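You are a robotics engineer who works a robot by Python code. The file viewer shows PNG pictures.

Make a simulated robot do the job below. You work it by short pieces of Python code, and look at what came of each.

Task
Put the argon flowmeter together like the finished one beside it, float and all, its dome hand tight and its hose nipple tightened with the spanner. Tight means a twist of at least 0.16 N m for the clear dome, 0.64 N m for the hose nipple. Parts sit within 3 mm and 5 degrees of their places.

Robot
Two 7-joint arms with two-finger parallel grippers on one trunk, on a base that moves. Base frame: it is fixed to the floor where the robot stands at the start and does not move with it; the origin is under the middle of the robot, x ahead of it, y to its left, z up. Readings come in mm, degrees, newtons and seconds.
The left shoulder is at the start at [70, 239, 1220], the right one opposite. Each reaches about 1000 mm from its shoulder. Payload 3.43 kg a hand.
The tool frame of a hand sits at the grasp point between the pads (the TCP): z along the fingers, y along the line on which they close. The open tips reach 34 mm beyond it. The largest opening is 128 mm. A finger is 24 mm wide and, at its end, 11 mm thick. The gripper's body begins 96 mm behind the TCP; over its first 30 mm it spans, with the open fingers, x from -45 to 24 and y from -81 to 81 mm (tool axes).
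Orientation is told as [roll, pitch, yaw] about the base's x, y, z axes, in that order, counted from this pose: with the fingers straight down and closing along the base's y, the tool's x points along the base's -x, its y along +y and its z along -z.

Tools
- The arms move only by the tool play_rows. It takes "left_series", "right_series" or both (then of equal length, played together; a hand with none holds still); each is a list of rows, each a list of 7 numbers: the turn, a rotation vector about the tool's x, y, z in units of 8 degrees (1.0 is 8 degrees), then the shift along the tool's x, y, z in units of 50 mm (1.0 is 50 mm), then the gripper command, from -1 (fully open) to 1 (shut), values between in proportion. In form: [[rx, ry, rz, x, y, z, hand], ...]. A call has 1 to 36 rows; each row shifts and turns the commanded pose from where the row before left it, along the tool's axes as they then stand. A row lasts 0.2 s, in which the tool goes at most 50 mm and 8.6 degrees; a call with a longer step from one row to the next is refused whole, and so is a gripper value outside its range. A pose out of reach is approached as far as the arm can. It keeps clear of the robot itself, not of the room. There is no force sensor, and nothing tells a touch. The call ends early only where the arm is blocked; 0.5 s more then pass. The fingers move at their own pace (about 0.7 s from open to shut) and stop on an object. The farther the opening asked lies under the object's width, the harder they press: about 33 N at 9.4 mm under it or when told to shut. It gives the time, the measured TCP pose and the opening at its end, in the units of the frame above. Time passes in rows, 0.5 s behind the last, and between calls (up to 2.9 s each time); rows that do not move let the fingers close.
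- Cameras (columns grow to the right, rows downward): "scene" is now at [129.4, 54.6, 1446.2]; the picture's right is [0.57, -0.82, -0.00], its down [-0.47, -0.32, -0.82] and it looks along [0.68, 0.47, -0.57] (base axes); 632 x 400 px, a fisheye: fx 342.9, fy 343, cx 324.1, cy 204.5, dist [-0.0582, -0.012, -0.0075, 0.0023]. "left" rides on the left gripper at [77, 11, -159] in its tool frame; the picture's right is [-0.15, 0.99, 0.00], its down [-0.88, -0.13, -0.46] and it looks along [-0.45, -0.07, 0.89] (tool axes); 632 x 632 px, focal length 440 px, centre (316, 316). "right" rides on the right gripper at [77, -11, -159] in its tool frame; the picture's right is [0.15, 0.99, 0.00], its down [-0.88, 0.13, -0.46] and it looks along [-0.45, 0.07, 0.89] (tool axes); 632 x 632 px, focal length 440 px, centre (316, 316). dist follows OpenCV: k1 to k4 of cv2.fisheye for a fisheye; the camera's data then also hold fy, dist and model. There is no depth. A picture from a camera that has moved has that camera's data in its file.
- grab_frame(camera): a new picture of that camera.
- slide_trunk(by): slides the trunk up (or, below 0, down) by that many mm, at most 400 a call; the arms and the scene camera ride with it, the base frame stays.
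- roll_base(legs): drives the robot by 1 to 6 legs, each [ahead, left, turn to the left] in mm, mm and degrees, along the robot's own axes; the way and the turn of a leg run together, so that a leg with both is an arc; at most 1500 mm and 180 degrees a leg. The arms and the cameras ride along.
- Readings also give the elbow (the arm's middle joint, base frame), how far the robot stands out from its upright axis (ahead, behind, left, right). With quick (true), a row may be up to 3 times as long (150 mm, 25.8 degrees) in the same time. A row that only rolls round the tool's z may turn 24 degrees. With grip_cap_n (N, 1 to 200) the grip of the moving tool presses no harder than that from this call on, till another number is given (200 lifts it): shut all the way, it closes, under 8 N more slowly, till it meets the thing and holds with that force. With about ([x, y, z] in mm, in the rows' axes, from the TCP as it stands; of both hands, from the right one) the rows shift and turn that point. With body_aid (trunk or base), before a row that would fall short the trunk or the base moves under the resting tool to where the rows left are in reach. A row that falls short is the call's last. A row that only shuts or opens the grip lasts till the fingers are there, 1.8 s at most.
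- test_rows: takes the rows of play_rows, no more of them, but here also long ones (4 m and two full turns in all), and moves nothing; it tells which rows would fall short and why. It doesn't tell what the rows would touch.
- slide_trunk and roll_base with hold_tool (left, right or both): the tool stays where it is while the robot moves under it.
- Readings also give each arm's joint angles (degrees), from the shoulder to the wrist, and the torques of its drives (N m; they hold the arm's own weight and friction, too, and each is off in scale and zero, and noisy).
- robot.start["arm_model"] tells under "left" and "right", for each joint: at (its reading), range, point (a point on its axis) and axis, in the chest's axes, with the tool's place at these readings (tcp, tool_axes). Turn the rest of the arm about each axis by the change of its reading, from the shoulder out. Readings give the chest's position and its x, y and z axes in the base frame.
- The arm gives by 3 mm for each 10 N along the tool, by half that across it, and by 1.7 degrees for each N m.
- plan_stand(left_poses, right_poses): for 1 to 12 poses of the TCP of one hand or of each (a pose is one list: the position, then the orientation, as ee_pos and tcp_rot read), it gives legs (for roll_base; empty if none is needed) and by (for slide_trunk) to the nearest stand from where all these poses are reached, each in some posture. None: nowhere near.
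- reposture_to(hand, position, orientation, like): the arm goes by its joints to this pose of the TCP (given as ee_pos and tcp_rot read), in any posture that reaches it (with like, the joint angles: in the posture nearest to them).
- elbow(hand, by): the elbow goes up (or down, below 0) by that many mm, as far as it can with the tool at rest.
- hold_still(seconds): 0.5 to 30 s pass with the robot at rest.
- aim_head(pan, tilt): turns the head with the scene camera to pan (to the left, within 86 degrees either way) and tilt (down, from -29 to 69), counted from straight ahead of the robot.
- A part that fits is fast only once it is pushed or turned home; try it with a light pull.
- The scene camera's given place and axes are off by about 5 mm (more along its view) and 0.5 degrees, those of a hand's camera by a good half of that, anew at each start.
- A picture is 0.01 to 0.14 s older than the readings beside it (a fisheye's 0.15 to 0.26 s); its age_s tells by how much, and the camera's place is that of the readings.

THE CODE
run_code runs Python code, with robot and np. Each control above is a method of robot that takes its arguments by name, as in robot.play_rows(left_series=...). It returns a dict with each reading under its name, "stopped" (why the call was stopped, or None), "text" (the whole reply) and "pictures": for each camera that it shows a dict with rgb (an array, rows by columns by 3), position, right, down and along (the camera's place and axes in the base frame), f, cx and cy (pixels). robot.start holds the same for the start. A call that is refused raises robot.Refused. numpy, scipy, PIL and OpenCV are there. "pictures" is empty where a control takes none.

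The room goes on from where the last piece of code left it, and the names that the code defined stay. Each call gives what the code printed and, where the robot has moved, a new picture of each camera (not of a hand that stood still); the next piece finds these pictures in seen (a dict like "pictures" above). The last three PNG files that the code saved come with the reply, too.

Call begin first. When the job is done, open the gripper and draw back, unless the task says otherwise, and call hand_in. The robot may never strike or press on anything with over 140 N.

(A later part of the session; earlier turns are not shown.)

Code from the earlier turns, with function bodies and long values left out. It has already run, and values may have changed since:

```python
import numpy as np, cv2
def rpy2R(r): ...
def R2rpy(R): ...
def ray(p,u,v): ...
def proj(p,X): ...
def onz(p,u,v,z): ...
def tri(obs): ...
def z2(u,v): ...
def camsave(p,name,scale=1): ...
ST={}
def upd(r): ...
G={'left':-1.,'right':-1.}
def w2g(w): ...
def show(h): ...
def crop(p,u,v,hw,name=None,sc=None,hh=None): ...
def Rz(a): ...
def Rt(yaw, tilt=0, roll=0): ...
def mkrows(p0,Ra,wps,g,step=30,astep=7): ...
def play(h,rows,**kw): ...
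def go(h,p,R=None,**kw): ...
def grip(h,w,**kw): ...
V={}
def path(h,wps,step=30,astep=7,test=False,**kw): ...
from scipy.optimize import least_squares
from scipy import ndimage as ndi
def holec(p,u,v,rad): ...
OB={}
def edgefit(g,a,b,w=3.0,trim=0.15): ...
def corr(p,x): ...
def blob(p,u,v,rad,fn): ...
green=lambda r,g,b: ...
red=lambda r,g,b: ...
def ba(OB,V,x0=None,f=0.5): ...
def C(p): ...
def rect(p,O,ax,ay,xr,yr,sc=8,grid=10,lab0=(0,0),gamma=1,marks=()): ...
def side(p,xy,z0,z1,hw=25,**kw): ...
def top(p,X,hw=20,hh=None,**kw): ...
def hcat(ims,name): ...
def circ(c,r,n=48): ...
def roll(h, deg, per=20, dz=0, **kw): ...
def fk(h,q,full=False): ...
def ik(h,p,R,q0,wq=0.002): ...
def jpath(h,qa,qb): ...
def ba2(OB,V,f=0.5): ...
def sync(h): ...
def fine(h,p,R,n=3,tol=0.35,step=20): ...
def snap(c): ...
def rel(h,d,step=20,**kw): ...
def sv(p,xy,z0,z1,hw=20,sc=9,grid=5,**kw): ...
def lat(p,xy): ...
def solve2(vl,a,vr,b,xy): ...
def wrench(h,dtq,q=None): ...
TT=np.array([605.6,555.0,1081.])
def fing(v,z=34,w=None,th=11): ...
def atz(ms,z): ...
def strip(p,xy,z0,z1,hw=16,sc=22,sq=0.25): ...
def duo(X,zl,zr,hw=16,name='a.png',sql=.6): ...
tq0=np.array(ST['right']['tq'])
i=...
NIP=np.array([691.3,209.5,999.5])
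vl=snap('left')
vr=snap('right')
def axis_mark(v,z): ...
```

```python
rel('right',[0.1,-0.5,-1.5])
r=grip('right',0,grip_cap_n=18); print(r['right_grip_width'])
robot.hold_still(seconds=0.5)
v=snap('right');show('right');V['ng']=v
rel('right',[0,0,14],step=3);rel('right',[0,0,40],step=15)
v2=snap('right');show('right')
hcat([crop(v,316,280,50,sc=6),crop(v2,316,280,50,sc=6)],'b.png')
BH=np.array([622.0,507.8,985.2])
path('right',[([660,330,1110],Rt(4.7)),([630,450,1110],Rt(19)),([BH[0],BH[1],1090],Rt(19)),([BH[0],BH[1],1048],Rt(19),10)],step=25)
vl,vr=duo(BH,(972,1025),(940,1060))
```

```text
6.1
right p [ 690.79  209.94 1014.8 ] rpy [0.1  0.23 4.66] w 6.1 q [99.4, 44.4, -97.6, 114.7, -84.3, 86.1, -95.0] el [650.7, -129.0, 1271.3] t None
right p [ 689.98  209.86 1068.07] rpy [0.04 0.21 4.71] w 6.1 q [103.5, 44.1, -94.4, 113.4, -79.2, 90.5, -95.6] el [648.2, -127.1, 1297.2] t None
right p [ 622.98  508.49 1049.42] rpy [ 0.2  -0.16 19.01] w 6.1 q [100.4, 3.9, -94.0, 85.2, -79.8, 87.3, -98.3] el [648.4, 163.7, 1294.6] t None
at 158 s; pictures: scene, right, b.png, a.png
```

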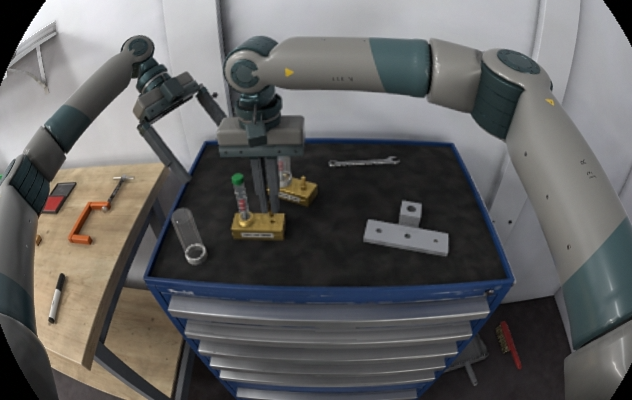

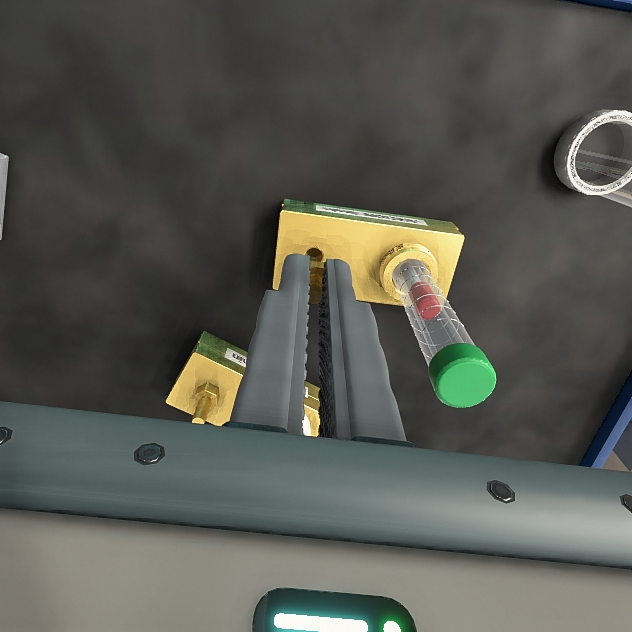

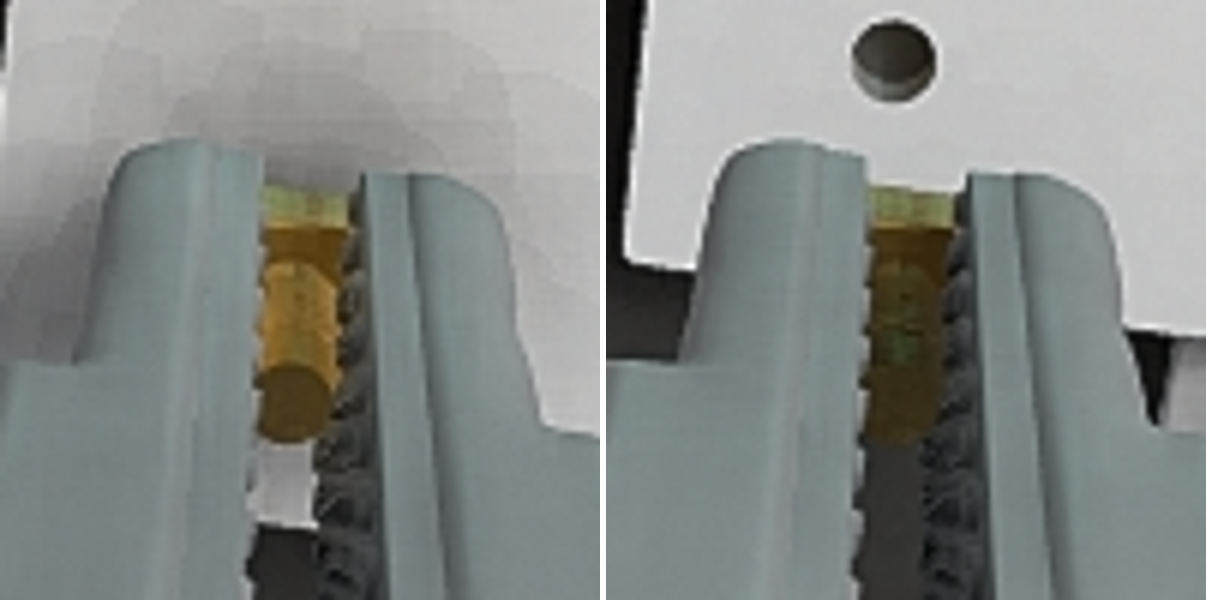

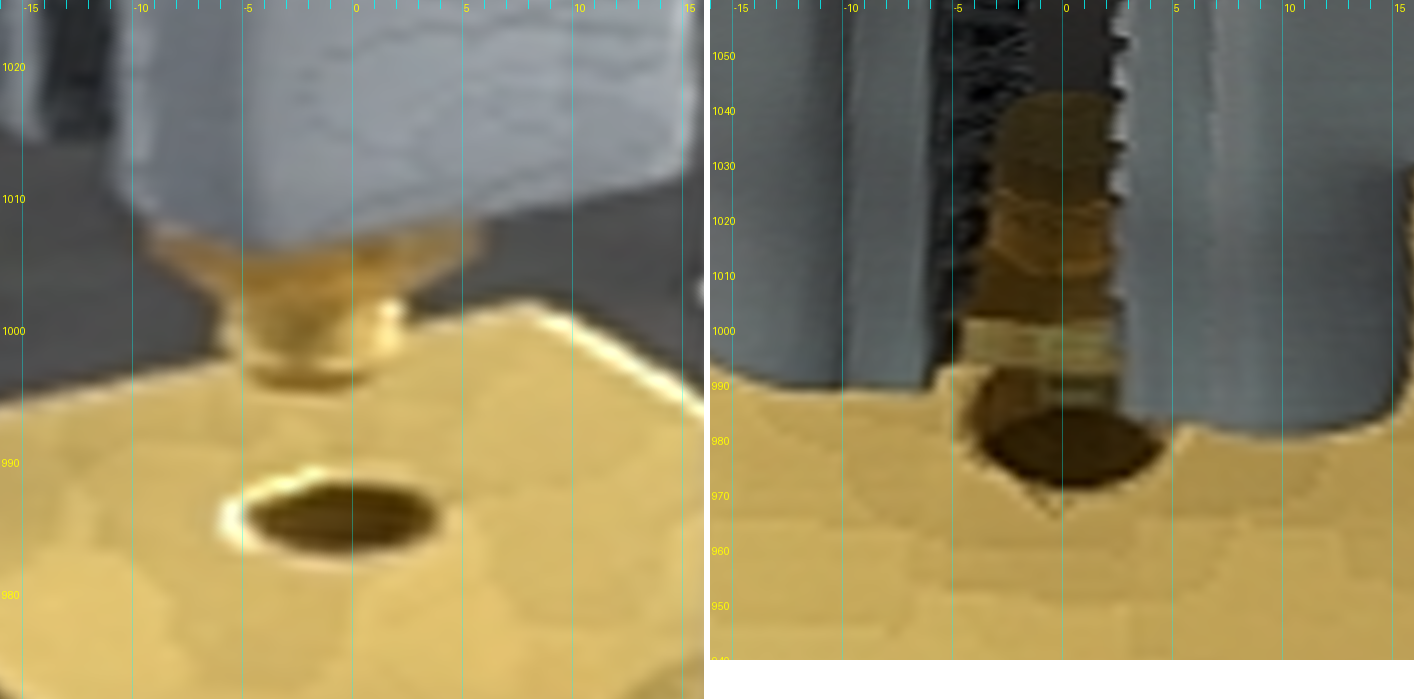

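```python
d=solve2(vl,1.3,vr,0.4,BH);print(d,lat(vl,BH),lat(vr,BH))
rel('right',[d[0],d[1],-8.5],step=3)
vl,vr=duo(BH,(972,1025),(940,1060));print(ST['right']['tq'])
```

```text
[-1.53 -1.23] [-0.99  0.17] [ 0.45 -0.89]
right p [ 620.95  507.52 1041.52] rpy [ 0.22 -0.16 19.03] w 6.1 q [99.8, 4.0, -94.4, 85.9, -80.4, 86.7, -97.7] el [648.8, 165.8, 1292.5] t None
[18.57, 3.43, 8.95, -1.06, -0.23, 0.03, -0.07]
at 159 s; pictures: scene, right, a.png
```

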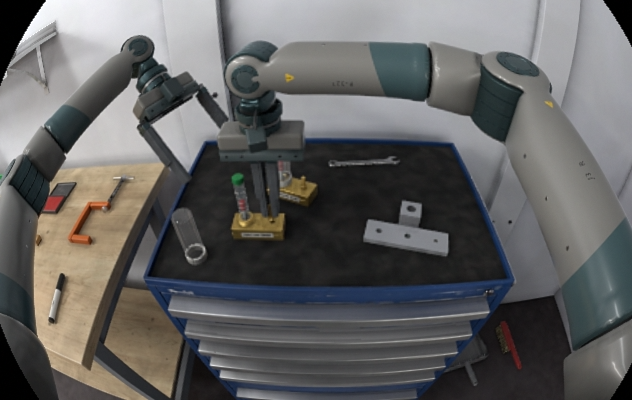

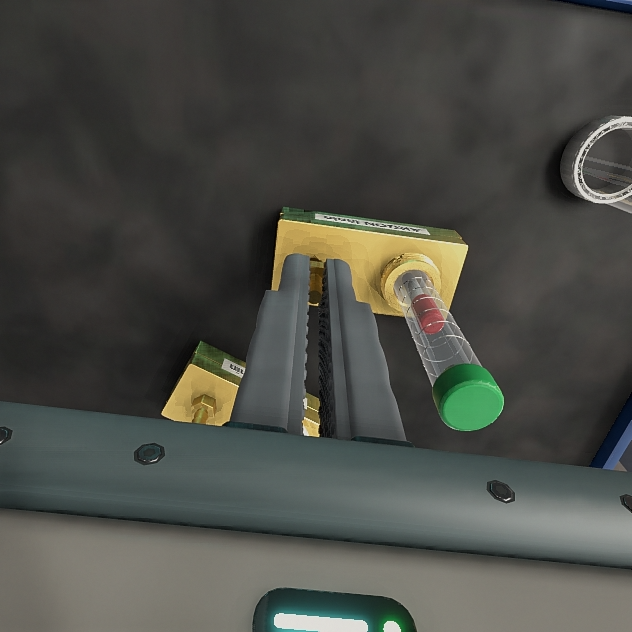

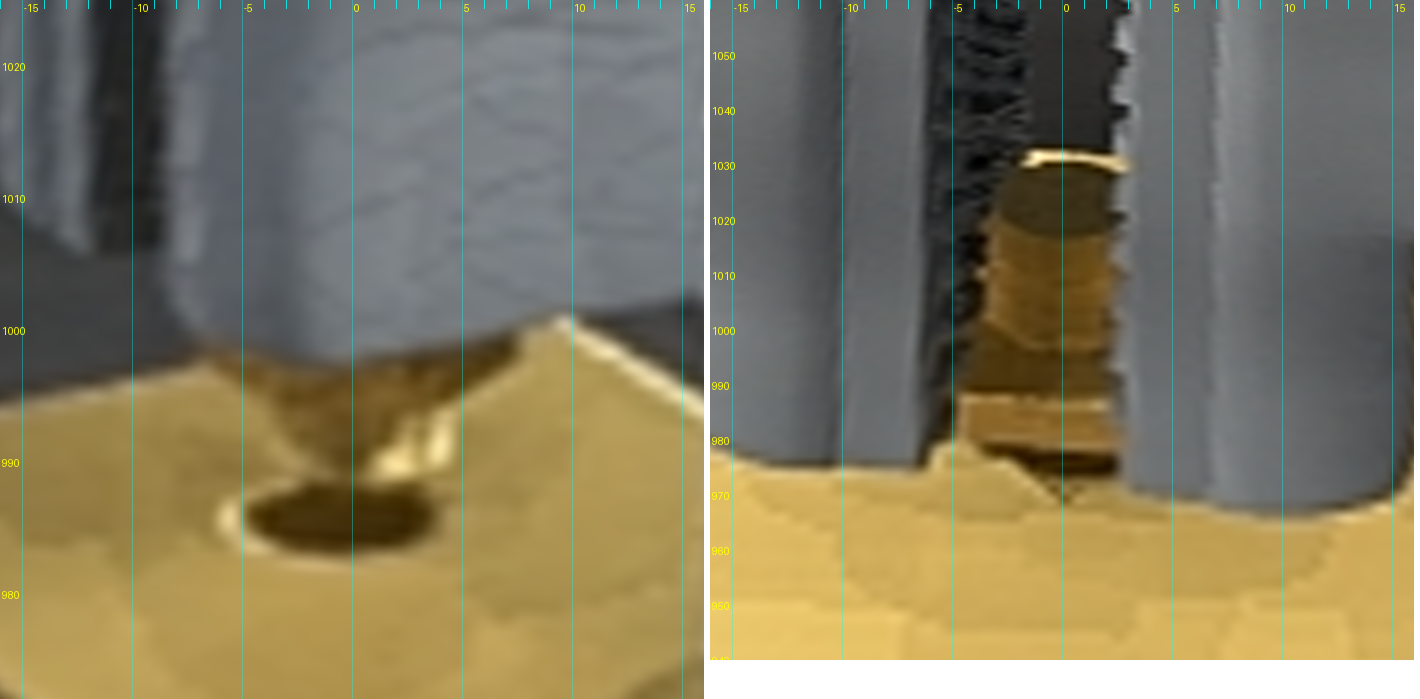

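```python
def bodyfit(p,c0,a0,z=985.2,segs=None,dbg=False,w=2.5):
    # segs: (side, from, to); side F/B long edges (s along left axis), L/R ends (t along forward axis)
    q=C(p);g=p['rgb'].astype(float)[...,:2].mean(2)
    f=np.array([np.cos(np.radians(a0)),np.sin(np.radians(a0)),0]);l=np.array([-f[1],f[0],0]);c=np.array([c0[0],c0[1],z])
    ss=np.arange(-w,w+.01,.05);data=[]
    for sd,a,b in segs:
        n={'F':-f,'B':f,'L':l,'R':-l}[sd];t=l if sd in'FB' else f;h=22 if sd in'FB' else 48
        for s_ in np.arange(a,b,1.5):
            X=c+n*h+t*s_+ss[:,None]*n;uv=proj(q,X)
            pr=ndi.map_coordinates(g,[uv[:,1],uv[:,0]],order=1);gr=ndi.gaussian_filter1d(pr,6,order=1);i=gr.argmin()
            data.append((sd,X[i,:2]))
    def res(x):
        f=np.array([np.cos(np.radians(x[2])),np.sin(np.radians(x[2]))]);l=np.array([-f[1],f[0]])
        return np.array([({'F':-f,'B':f,'L':l,'R':-l}[sd])@(X-x[:2])-(22+x[3] if sd in'FB' else 48+x[3]) for sd,X in data]+[x[3]*.5])
    s_=least_squares(res,[c0[0],c0[1],a0,0],loss='cauchy',f_scale=.25);x=s_.x
    l=np.array([-np.sin(np.radians(x[2])),np.cos(np.radians(x[2]))])
    return dict(c=x[:2],a=round(x[2],2),grow=round(x[3],2),hole=x[:2]-27*l,soc=x[:2]+23*l,mad=round(np.median(np.abs(s_.fun)),2))
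ALL=[('F',-44,44),('B',-44,44),('L',-19,19),('R',-19,19)]
BC=np.array([613.4,533.4]);BA=18.8
for k in ['r4','l2','l3','l4']:
    print(k,bodyfit(V[k],BC,BA,segs=ALL),onz(C(V[k]),*OB['bh'][k][:2],985.2))
print(bodyfit(vr,BC,BA,segs=[('F',-44,44),('L',-19,19),('R',-19,8),('B',-5,15),('B',38,45)]))
a=vr['tR'][:,2];print('tool axis at hole',axis_mark(vr,985))
```

```text
r4 {'c': array([613.44, 534.39]), 'a': np.float64(19.35), 'grow': np.float64(0.15), 'hole': array([622.38, 508.91]), 'soc': array([605.82, 556.09]), 'mad': np.float64(0.11)} [622.54 507.95 985.2 ]
l2 {'c': array([612.87, 533.56]), 'a': np.float64(19.43), 'grow': np.float64(0.22), 'hole': array([621.86, 508.09]), 'soc': array([605.22, 555.25]), 'mad': np.float64(0.09)} [622.01 507.26 985.2 ]
l3 {'c': array([611.86, 534.15]), 'a': np.float64(19.55), 'grow': np.float64(0.14), 'hole': array([620.89, 508.71]), 'soc': array([604.16, 555.82]), 'mad': np.float64(0.1)} [621.07 507.83 985.2 ]
l4 {'c': array([612.42, 534.69]), 'a': np.float64(19.59), 'grow': np.float64(0.24), 'hole': array([621.48, 509.25]), 'soc': array([604.71, 556.35]), 'mad': np.float64(0.12)} [621.72 508.25 985.2 ]
{'c': array([613.44, 533.93]), 'a': np.float64(19.31), 'grow': np.float64(0.46), 'hole': array([622.37, 508.45]), 'soc': array([605.83, 555.64]), 'mad': np.float64(0.07)}
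tool axis at hole [621.03 507.77 985.  ]
at 159 s; pictures: none, as the robot has not moved
```

```python
d=solve2(vl,-0.75,vr,0.4,BH);print(d)
rel('right',[d[0],d[1],-1.5]);vr=snap('right')
tq0=np.array(ST['right']['tq'])
for i in range(6):
    r=rel('right',[0,0,-1.5],step=1);vr=snap('right')
    F=wrench('right',np.array(r['right_joint torques'])-tq0)
    print(ST['right']['p'],'F',F)
    if F[2]>2.5: break
vl,vr=duo(BH,(972,1025),(940,1060));print(ST['right']['tq'])
```

```text
[ 0.75 -0.07]
[ 621.69  507.45 1038.21] F [ 0.12 -0.15 -0.58]
[ 622.34  506.16 1035.5 ] F [ 0.47 -0.32 -0.56]
[ 622.71  506.85 1034.73] F [0.23 0.72 0.12]
[ 622.41  507.66 1033.24] F [ 1.75 -0.35 -1.34]
[ 622.41  507.65 1033.25] F [ 0.61 -0.91  1.62]
[ 622.4   507.66 1033.26] F [ 3.01 -1.78  3.2 ]
right p [ 622.71  507.88 1033.34] rpy [ 0.19 -0.23 19.02] w 6.1 q [99.3, 4.0, -94.8, 85.8, -80.9, 86.4, -97.7] el [649.0, 164.9, 1287.6] t None
[16.45, -0.71, 8.2, -0.51, 0.34, -0.44, -0.18]
at 163 s; pictures: scene, right, a.png
```

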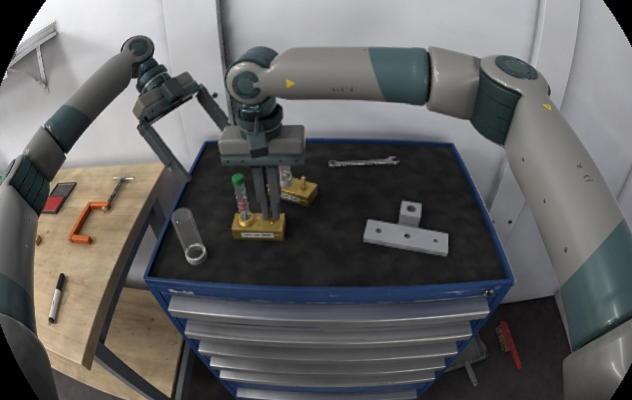

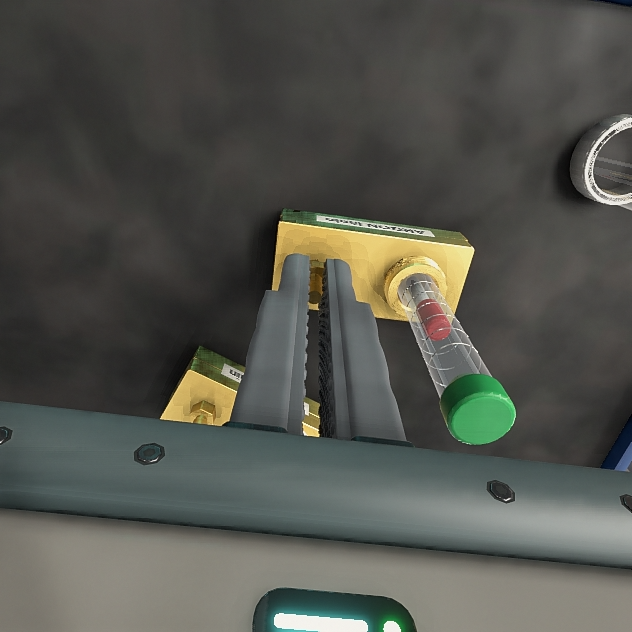

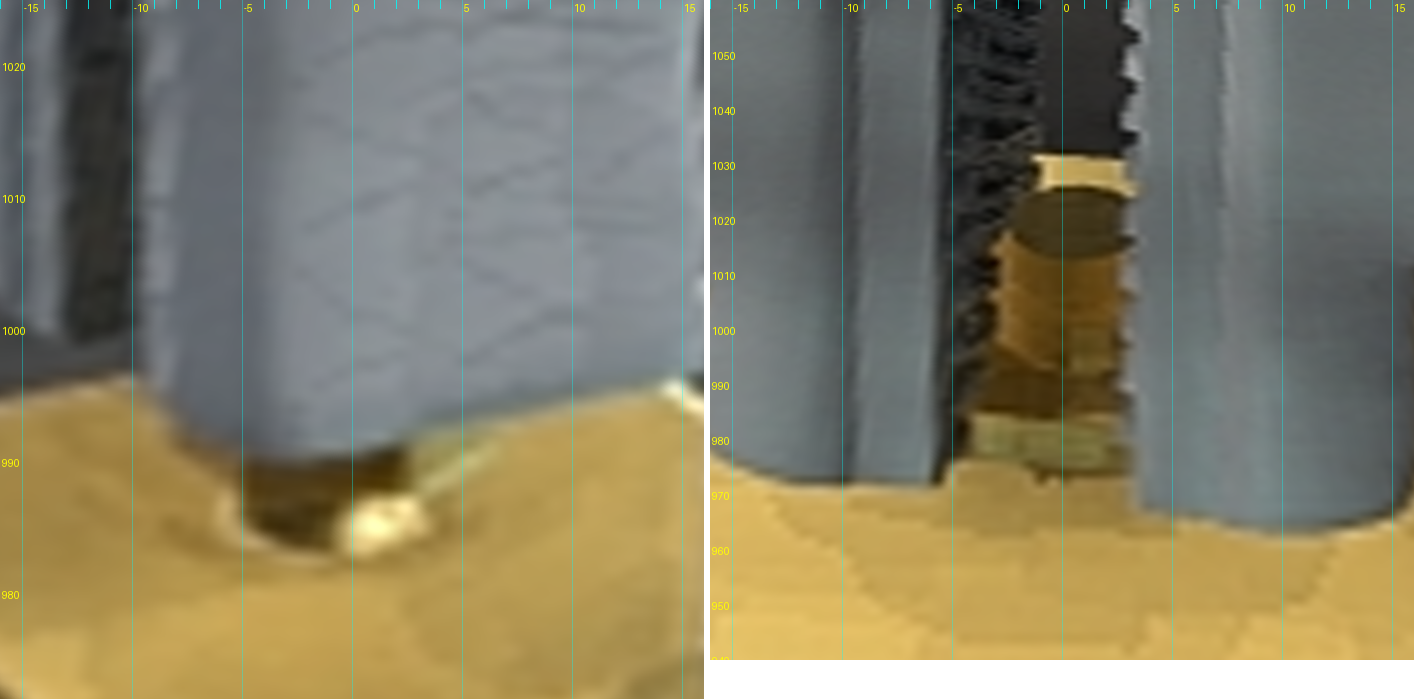

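```python
def hexview(vl,z0=975,z1=1010): return strip(vl,BH,z0,z1,14,sc=12,sq=1)
ims=[]
rel('right',[0,0,0.8])
for i in range(4):
    r=roll('right',60,per=12,dz=0.15);vr=snap('right');vl=snap('left')
    print(ST['right']['p'],ST['right']['rpy'],'q7',ST['right']['q'][6],'tq',r['right_joint torques'],'w',ST['right']['w'],r['stopped'])
    ims.append(hexview(vl))
    if r['stopped']:break
hcat(ims,'a.png')
```

```text
[ 622.47  507.31 1033.04] [  0.05  -0.12 -40.73] q7 -38.9 tq [16.58, 1.06, 7.92, -1.43, -0.09, -0.8, -0.11] w 6.1 None
[ 622.07  507.7  1032.58] [  -0.09    0.02 -100.7 ] q7 20.0 tq [17.77, 1.63, 8.52, -2.59, -0.01, -0.85, -0.16] w 6.1 None
[ 622.32  507.56 1032.49] [   0.09   -0.15 -160.84] q7 78.3 tq [17.12, 1.86, 6.74, -3.3, -0.12, -0.66, -0.1] w 6.1 None
[ 621.9   507.58 1032.65] [  0.03  -0.03 139.21] q7 135.8 tq [17.24, 4.51, 6.93, -3.41, -0.21, -0.2, -0.09] w 6.1 None
at 169 s; pictures: scene, right, a.png
```

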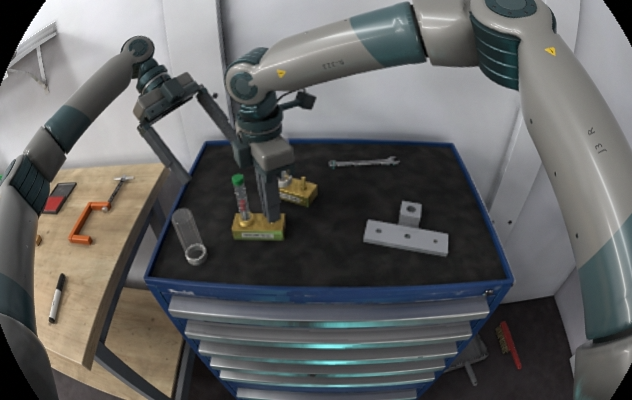

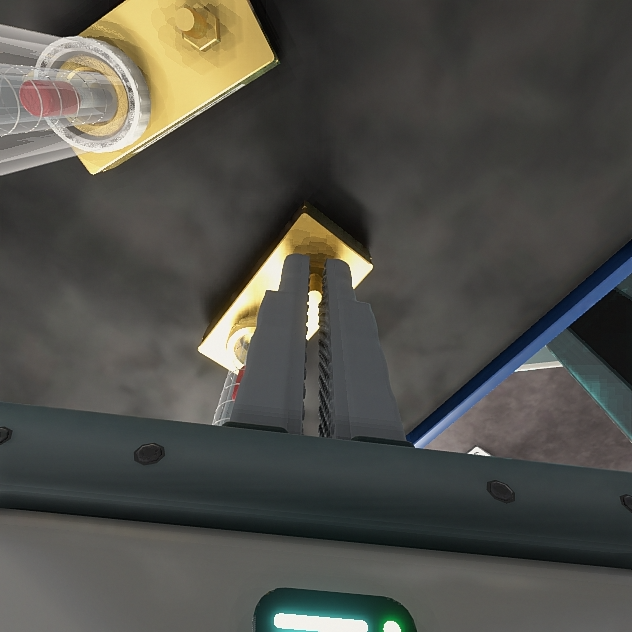

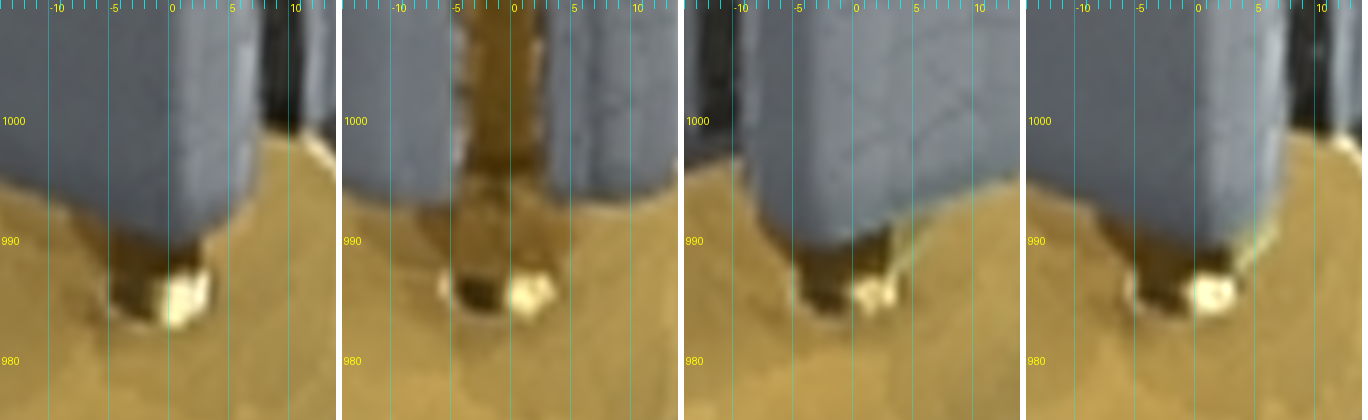

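```python
ims=[hexview(vl)]
tq1=np.array(ST['right']['tq'])
for i in range(3):
    r=rel('right',[0,0,2],step=1);vr=snap('right');vl=snap('left')
    print(ST['right']['p'],'F',wrench('right',np.array(r['right_joint torques'])-tq1));ims.append(hexview(vl))
hcat(ims,'a.png')
```

```text
[ 621.92  507.63 1032.68] F [ 0.52 -2.31 -1.17]
[ 621.94  507.62 1032.64] F [-0.18  0.4  -4.46]
[ 622.06  507.74 1033.97] F [  0.23   1.04 -10.55]
at 171 s; pictures: scene, a.png
```

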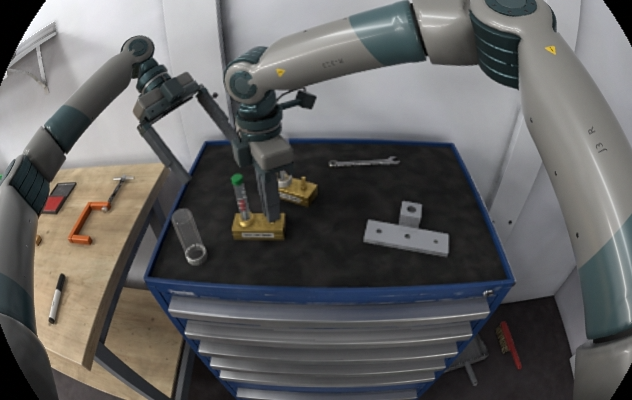

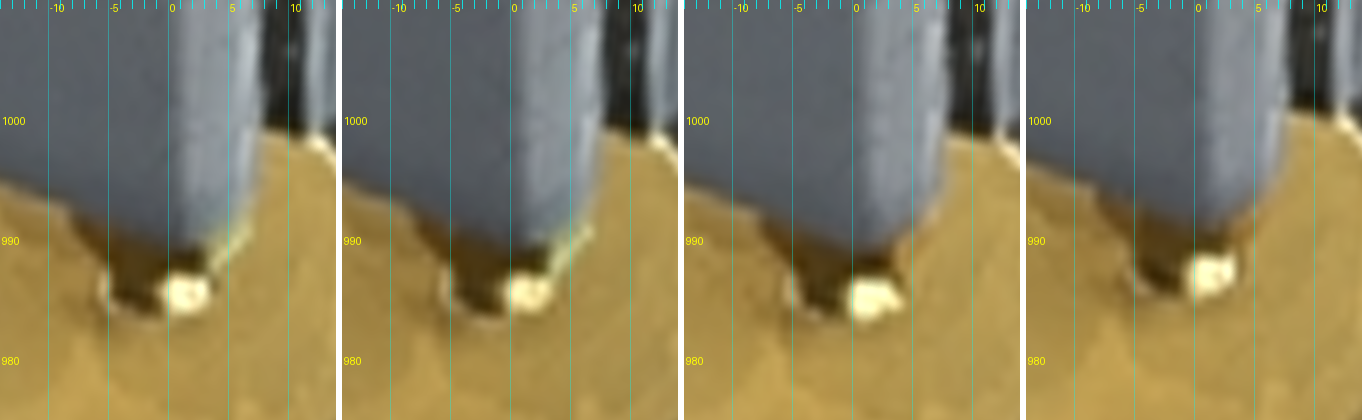

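```python
r=rel('right',[0,0,-3.8],step=1);vr=snap('right');print(ST['right']['p'],'F',wrench('right',np.array(r['right_joint torques'])-tq1))
grip('right',20)
r=roll('right',-290,per=22)
vr=snap('right');vl=snap('left');show('right')
def nipview(vr,zt,zh):
    c=axis_mark(vr,zt)
    return [top(vr,c,14,sc=18,grid=5,marks=[circ(c,3.5)]),top(vr,axis_mark(vr,zh),14,sc=18,grid=5,marks=[circ(axis_mark(vr,zh),7.5)])]
hcat(nipview(vr,1018.3,996.8)+[hexview(vl)],'a.png')
```

```text
[ 621.57  507.07 1033.55] F [ 0.25 -0.01 -5.01]
right p [ 623.1   505.82 1034.36] rpy [ 0.07 -0.21 69.11] w 20.4 q [97.3, 4.4, -92.2, 85.9, -83.0, 88.6, -147.8] el [654.9, 162.4, 1276.5] t None
at 177 s; pictures: scene, right, a.png
```

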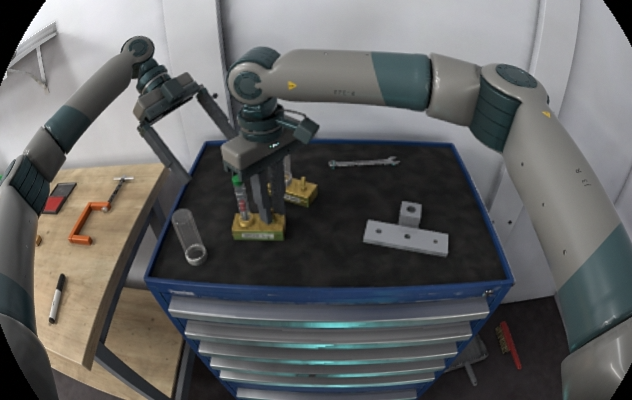

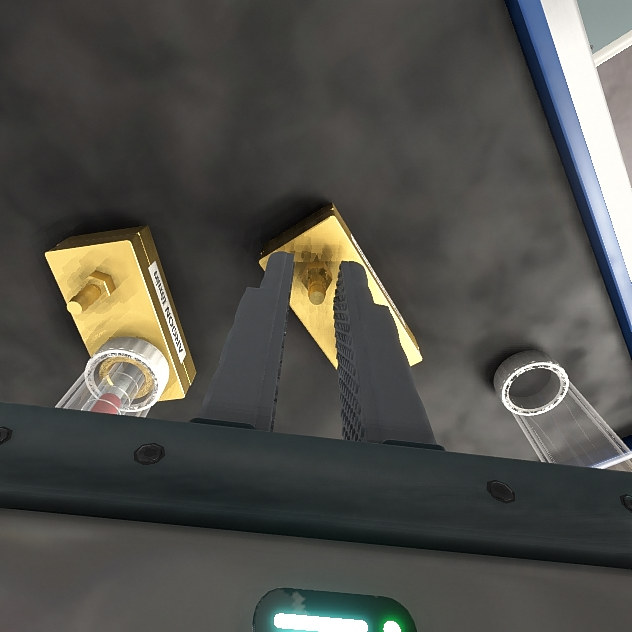

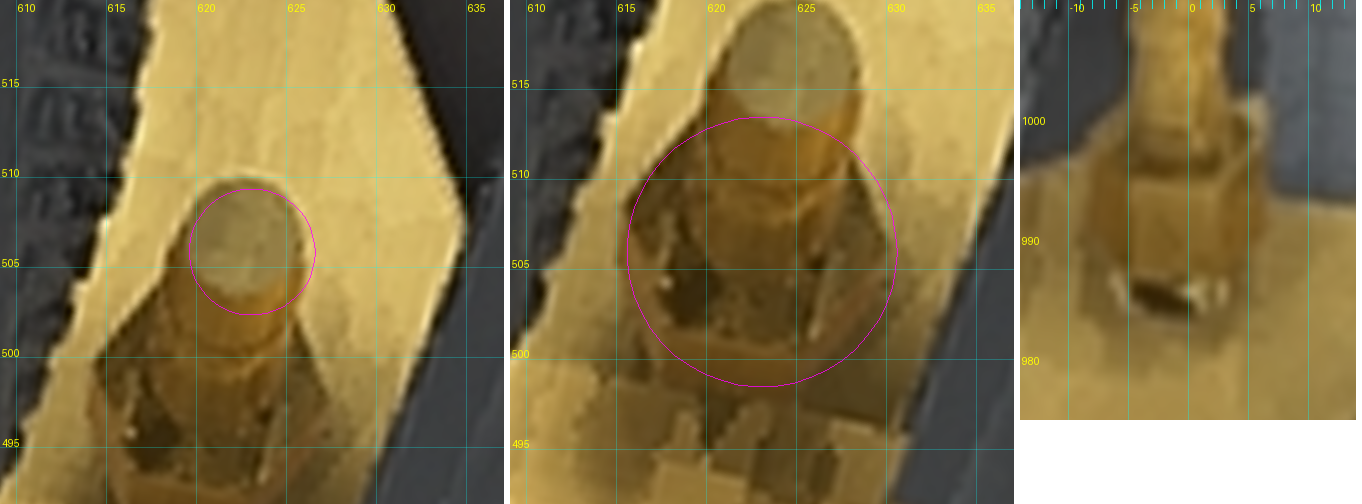

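```python
def stroke(deg=290,dz=1.0,cap=18,n=2):
    grip('right',0,grip_cap_n=cap);robot.hold_still(seconds=0.5)
    for i in range(n):
        r=roll('right',deg/n,per=15,dz=dz/n);vr=snap('right')
        print('  ',ST['right']['p'],ST['right']['rpy'],'q7',ST['right']['q'][6],'tq',r['right_joint torques'],'w',ST['right']['w'],r['stopped'])
    return vr
def back(deg=290,w=20):
    grip('right',w);roll('right',-deg,per=22);vr=snap('right');vl=snap('left');show('right');return vl,vr
rel('right',[-0.6,0.3,-0.8])
a=hexview(vl)
stroke(300,1.2)
vl,vr=back(300)
hcat([a,hexview(vl)]+nipview(vr,1018,996),'a.png')
```

```text
[ 621.37  507.23 1032.22] [ -0.09  -0.02 -81.02] q7 1.0 tq [18.97, 2.75, 8.9, -1.72, 0.12, -0.02, -0.08] w 6.2 None
   [ 620.96  507.26 1030.79] [ -0.2    0.08 128.93] q7 146.2 tq [18.65, 5.67, 7.74, -3.61, -0.2, -0.23, -0.19] w 6.2 None
right p [ 621.13  507.21 1031.47] rpy [ 0.22 -0.16 69.17] w 20.2 q [96.8, 4.3, -92.1, 86.0, -83.3, 88.4, -147.6] el [651.5, 164.7, 1274.0] t None
at 189 s; pictures: scene, a.png
```

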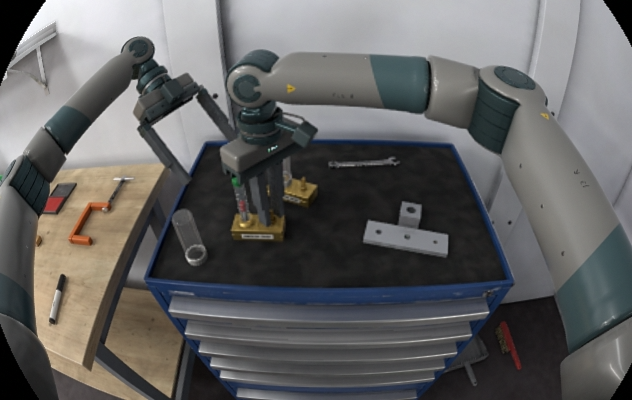

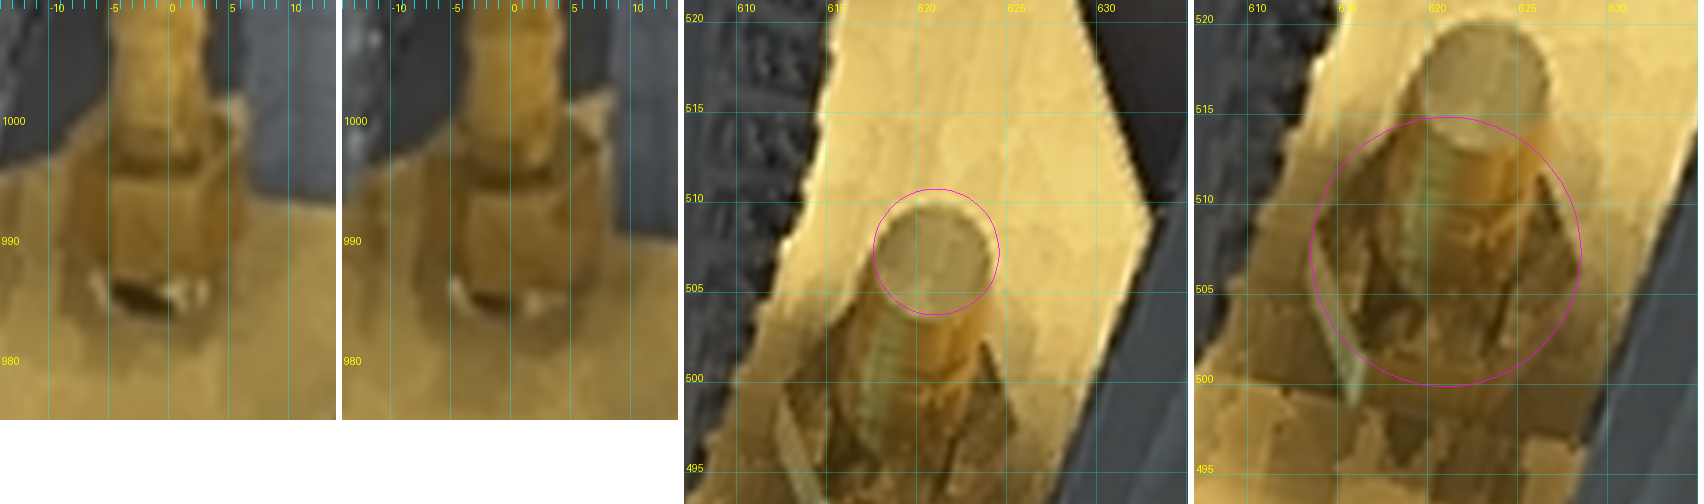

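```python
def cappos(vl):
    u,v,_=blob(vl,*proj(C(vl),[605.6,555,1086]),26,green);return np.array([u,v])
def stroke(deg=300,dz=1.0,cap=12,n=8):
    c0=cappos(snap('left'))
    grip('right',0,grip_cap_n=cap);robot.hold_still(seconds=0.5);done=0;ok=True
    for i in range(n):
        r=roll('right',deg/n,per=13,dz=dz/n);done+=deg/n;vl=snap('left');dc=cappos(vl)-c0
        print('  ',r['right_ee_pos'],'q7',r['right_joint angles'][6],'tq7',r['right_joint torques'][6],'cap px',dc,r['stopped'])
        if abs(dc[0])>5 or r['right_joint torques'][6]>0.05 or r['right_joint torques'][6]<-0.33: ok=False;break
    return done,ok
ims=[hexview(vl)]
rel('right',[0.2,-0.3,0])
for k in range(2):
    done,ok=stroke()
    vl,vr=back(done);ims.append(hexview(vl))
    if not ok:break
hcat(ims+nipview(vr,1016,994),'a.png')
```

```text
[620.9, 507.0, 1031.6] q7 -110.4 tq7 -0.1 cap px [-0.18  0.29] None
   [620.6, 507.6, 1030.3] q7 -72.9 tq7 -0.08 cap px [-0.25  0.29] None
   [620.7, 507.5, 1030.2] q7 -36.0 tq7 -0.08 cap px [0.17 0.23] None
   [620.5, 507.4, 1030.1] q7 1.0 tq7 -0.08 cap px [0.05 0.19] None
   [620.4, 507.5, 1029.9] q7 38.0 tq7 -0.08 cap px [0.12 0.14] None
   [620.3, 507.6, 1029.8] q7 74.6 tq7 -0.11 cap px [0.23 0.26] None
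   [619.9, 506.9, 1031.1] q7 110.7 tq7 -0.07 cap px [-0.   0.2] None
   [620.1, 507.1, 1031.0] q7 145.9 tq7 -0.22 cap px [-0.16  0.13] None
right p [ 621.78  506.88 1030.49] rpy [ 0.11 -0.2  69.2 ] w 20.3 q [97.3, 4.3, -92.1, 86.1, -82.9, 88.7, -147.6] el [652.6, 165.9, 1271.2] t None
   [622.3, 506.9, 1030.2] q7 -110.1 tq7 -0.12 cap px [0.22 0.16] None
   [621.9, 506.8, 1030.1] q7 -72.4 tq7 -0.1 cap px [0.06 0.41] None
   [621.8, 506.6, 1030.0] q7 -35.6 tq7 -0.11 cap px [0.35 0.41] None
   [622.2, 506.4, 1029.9] q7 0.8 tq7 -0.34 cap px [0.41 0.37] None
right p [ 620.81  506.93 1031.8 ] rpy [ 0.08  0.06 69.33] w 20.2 q [96.9, 4.1, -91.8, 85.9, -83.2, 89.1, -147.7] el [651.1, 166.4, 1272.6] t None
at 214 s; pictures: scene
```

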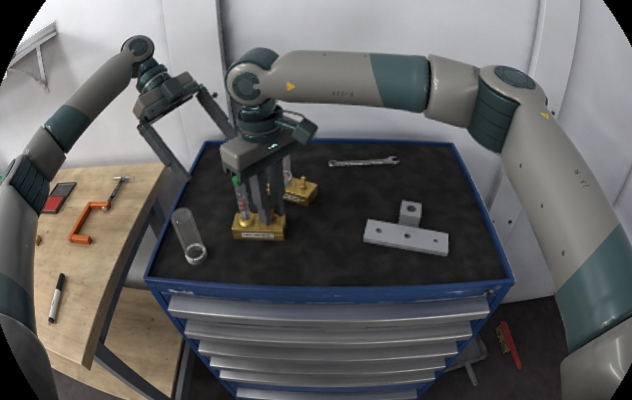

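```python
hcat(ims+nipview(vr,1016,994),'b.png');print(len(ims))
```

```text
3
at 214 s; pictures: none, as the robot has not moved
```

```python
hcat(ims,'a.png');hcat(nipview(vr,1016,994),'b.png')
```

```text
at 214 s; pictures: a.png, b.png
```

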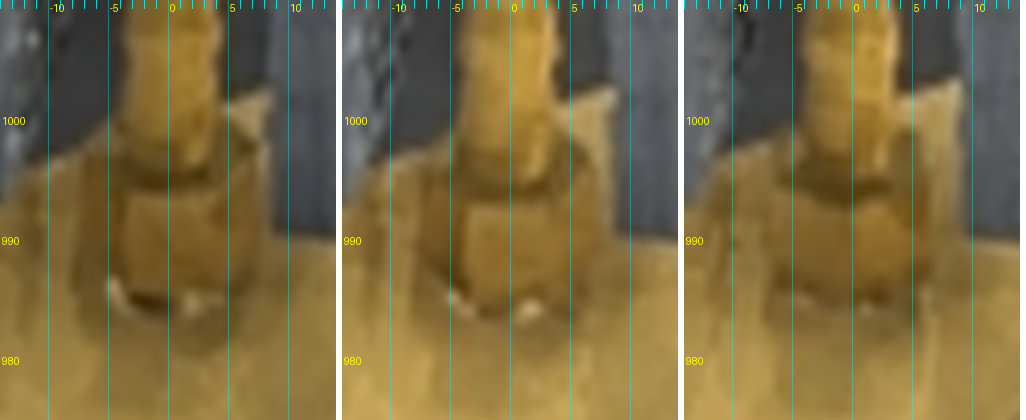

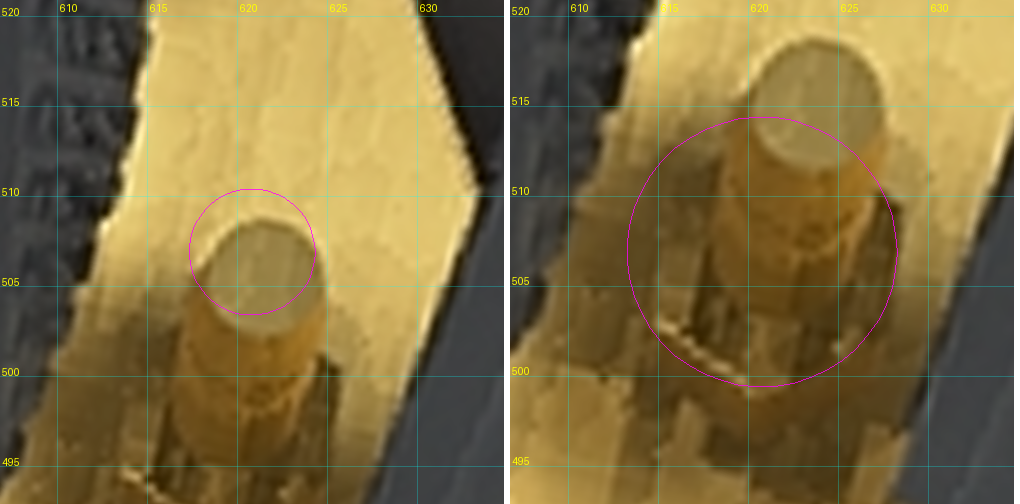

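```python
def stroke(deg=300,dz=1.0,cap=12,n=8):
    c0=cappos(snap('left'))
    grip('right',0,grip_cap_n=cap);robot.hold_still(seconds=0.5);done=0;ok=True
    for i in range(n):
        r=roll('right',deg/n,per=13,dz=dz/n);done+=deg/n;vl=snap('left');dc=cappos(vl)-c0
        print('  ',r['right_ee_pos'],'q7',r['right_joint angles'][6],'tq7',r['right_joint torques'][6],'cap px',dc,r['stopped'])
        if abs(dc[0])>5 or r['right_joint torques'][6]>0.12: ok=False;break
    return done,ok
rel('right',[0.5,-1.3,-1.0])
ims=[hexview(vl)]
done,ok=stroke(280,1.0)
vl,vr=back(done);ims.append(hexview(vl))
hcat(ims,'a.png');hcat(nipview(vr,1016,994),'b.png')
```

```text
[619.7, 505.6, 1029.8] q7 -112.6 tq7 -0.06 cap px [0.57 0.16] None
   [621.4, 505.6, 1029.1] q7 -77.8 tq7 -0.09 cap px [0.4  0.03] None
   [621.7, 505.8, 1029.0] q7 -43.0 tq7 -0.06 cap px [0.92 0.6 ] None
   [621.0, 505.4, 1029.9] q7 -8.5 tq7 -0.2 cap px [1.35 0.53] None
   [622.4, 505.6, 1029.1] q7 26.2 tq7 -0.09 cap px [1.42 1.06] None
   [621.9, 505.9, 1029.0] q7 60.1 tq7 -0.04 cap px [0.65 0.54] None
   [622.1, 505.5, 1028.9] q7 94.1 tq7 -0.06 cap px [0.83 0.42] None
   [622.1, 506.1, 1028.7] q7 127.8 tq7 -0.19 cap px [ 0.01 -0.09] None
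right p [ 622.    506.06 1030.89] rpy [ 0.16 -0.02 69.14] w 20.4 q [97.3, 4.2, -92.4, 85.9, -82.7, 88.6, -147.7] el [653.5, 167.2, 1275.8] t None
at 229 s; pictures: scene, a.png, b.png
```

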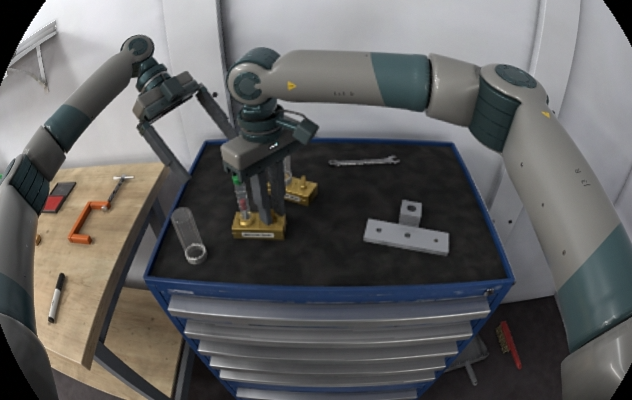

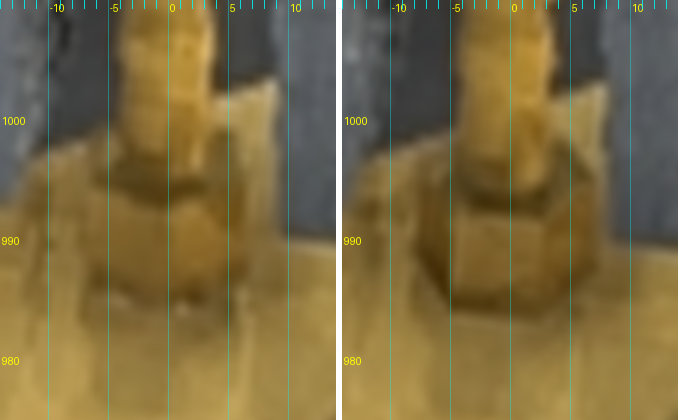

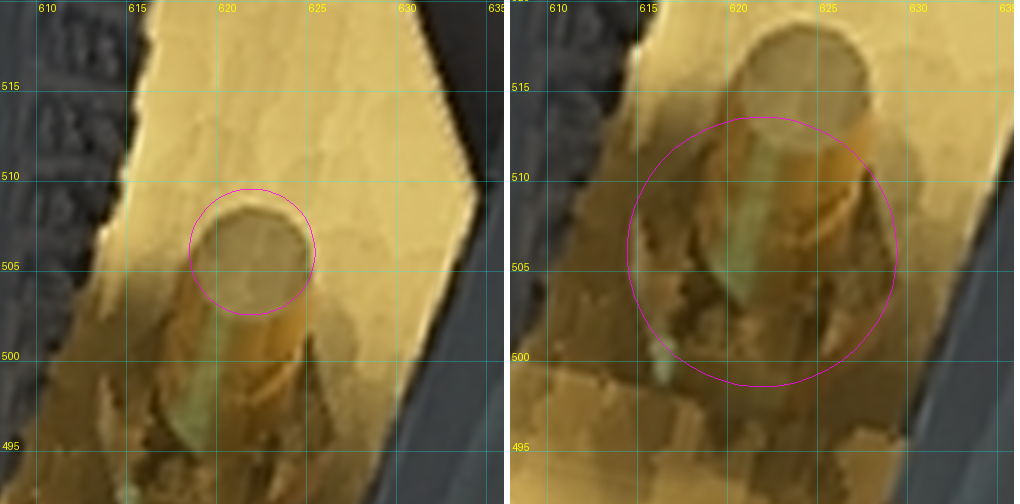

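```python
rel('right',[0,-0.3,-0.8])
ims=[hexview(vl)]
done,ok=stroke(270,1.0)
vl,vr=back(done);ims.append(hexview(vl))
hcat(ims,'a.png');hcat(nipview(vr,1015.5,993.5),'b.png')
```

```text
[620.9, 505.4, 1029.8] q7 -113.5 tq7 -0.2 cap px [0.62 0.17] None
   [620.9, 505.4, 1029.7] q7 -79.8 tq7 0.0 cap px [0.85 0.63] None
   [621.0, 505.5, 1029.6] q7 -46.3 tq7 -0.06 cap px [-0.04  0.32] None
   [621.1, 505.6, 1029.5] q7 -13.3 tq7 -0.12 cap px [0.47 0.11] None
   [621.1, 504.9, 1029.4] q7 19.7 tq7 0.04 cap px [ 0.7  -0.14] None
   [621.0, 505.0, 1029.5] q7 53.1 tq7 -0.1 cap px [ 1.28 -0.02] None
   [621.0, 505.1, 1029.5] q7 85.9 tq7 -0.02 cap px [ 0.3  -0.11] None
   [621.1, 505.1, 1029.6] q7 118.5 tq7 -0.04 cap px [0.76 0.04] None
right p [ 622.96  505.92 1028.54] rpy [ 0.23 -0.18 68.97] w 20.1 q [96.2, 4.5, -91.6, 86.2, -84.0, 89.0, -147.4] el [649.6, 163.1, 1271.1] t None
at 244 s; pictures: scene, a.png, b.png
```

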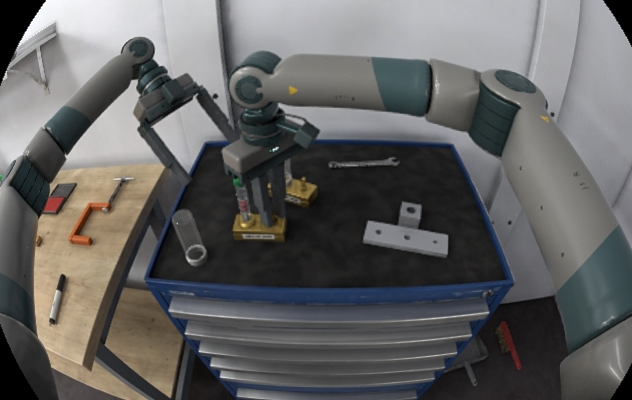

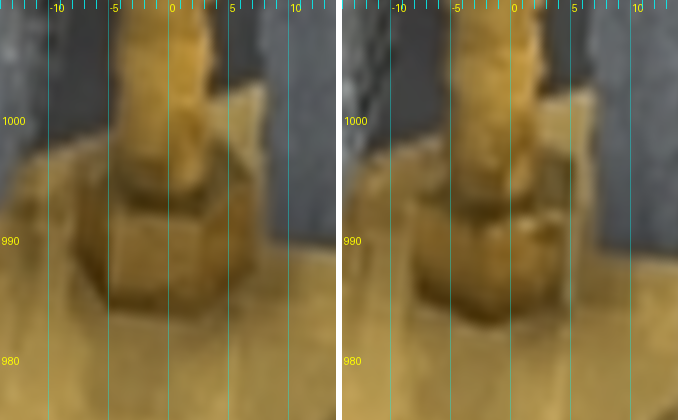

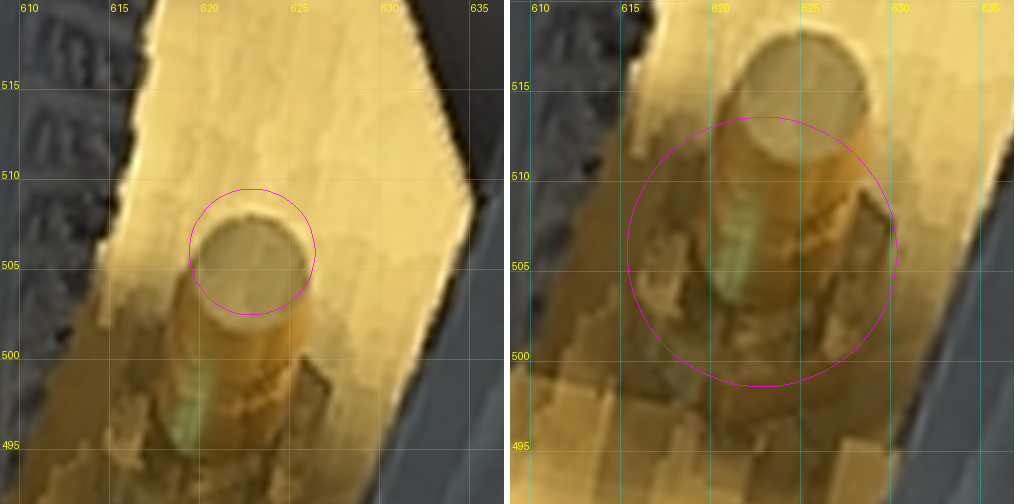

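```python
rel('right',[0,-0.6,0])
ims=[hexview(vl)]
done,ok=stroke(270,0.8)
vl,vr=back(done);ims.append(hexview(vl))
hcat(ims,'a.png');hcat(nipview(vr,1015,993),'b.png')
```

```text
[620.9, 506.2, 1030.8] q7 -113.8 tq7 -0.09 cap px [-0.06 -0.1 ] None
   [620.4, 506.1, 1030.8] q7 -80.1 tq7 0.08 cap px [-0.13 -0.14] None
   [620.7, 505.4, 1030.7] q7 -46.3 tq7 -0.09 cap px [-0.58  0.26] None
   [620.6, 505.6, 1030.7] q7 -13.2 tq7 0.03 cap px [-0.02  0.15] None
   [620.6, 503.9, 1030.3] q7 20.3 tq7 0.01 cap px [ 0.03 -0.1 ] None
   [620.3, 504.4, 1030.2] q7 54.1 tq7 0.01 cap px [0.07 0.35] None
   [621.1, 505.7, 1029.5] q7 86.8 tq7 -0.04 cap px [0.57 0.49] None
   [621.5, 505.6, 1029.5] q7 120.1 tq7 -0.14 cap px [-0.51  0.07] None
right p [ 621.41  506.03 1030.11] rpy [ 0.21 -0.07 68.98] w 20.8 q [96.8, 4.4, -91.5, 86.2, -83.4, 89.0, -147.3] el [651.7, 164.1, 1269.5] t None
at 260 s; pictures: scene, a.png, b.png
```

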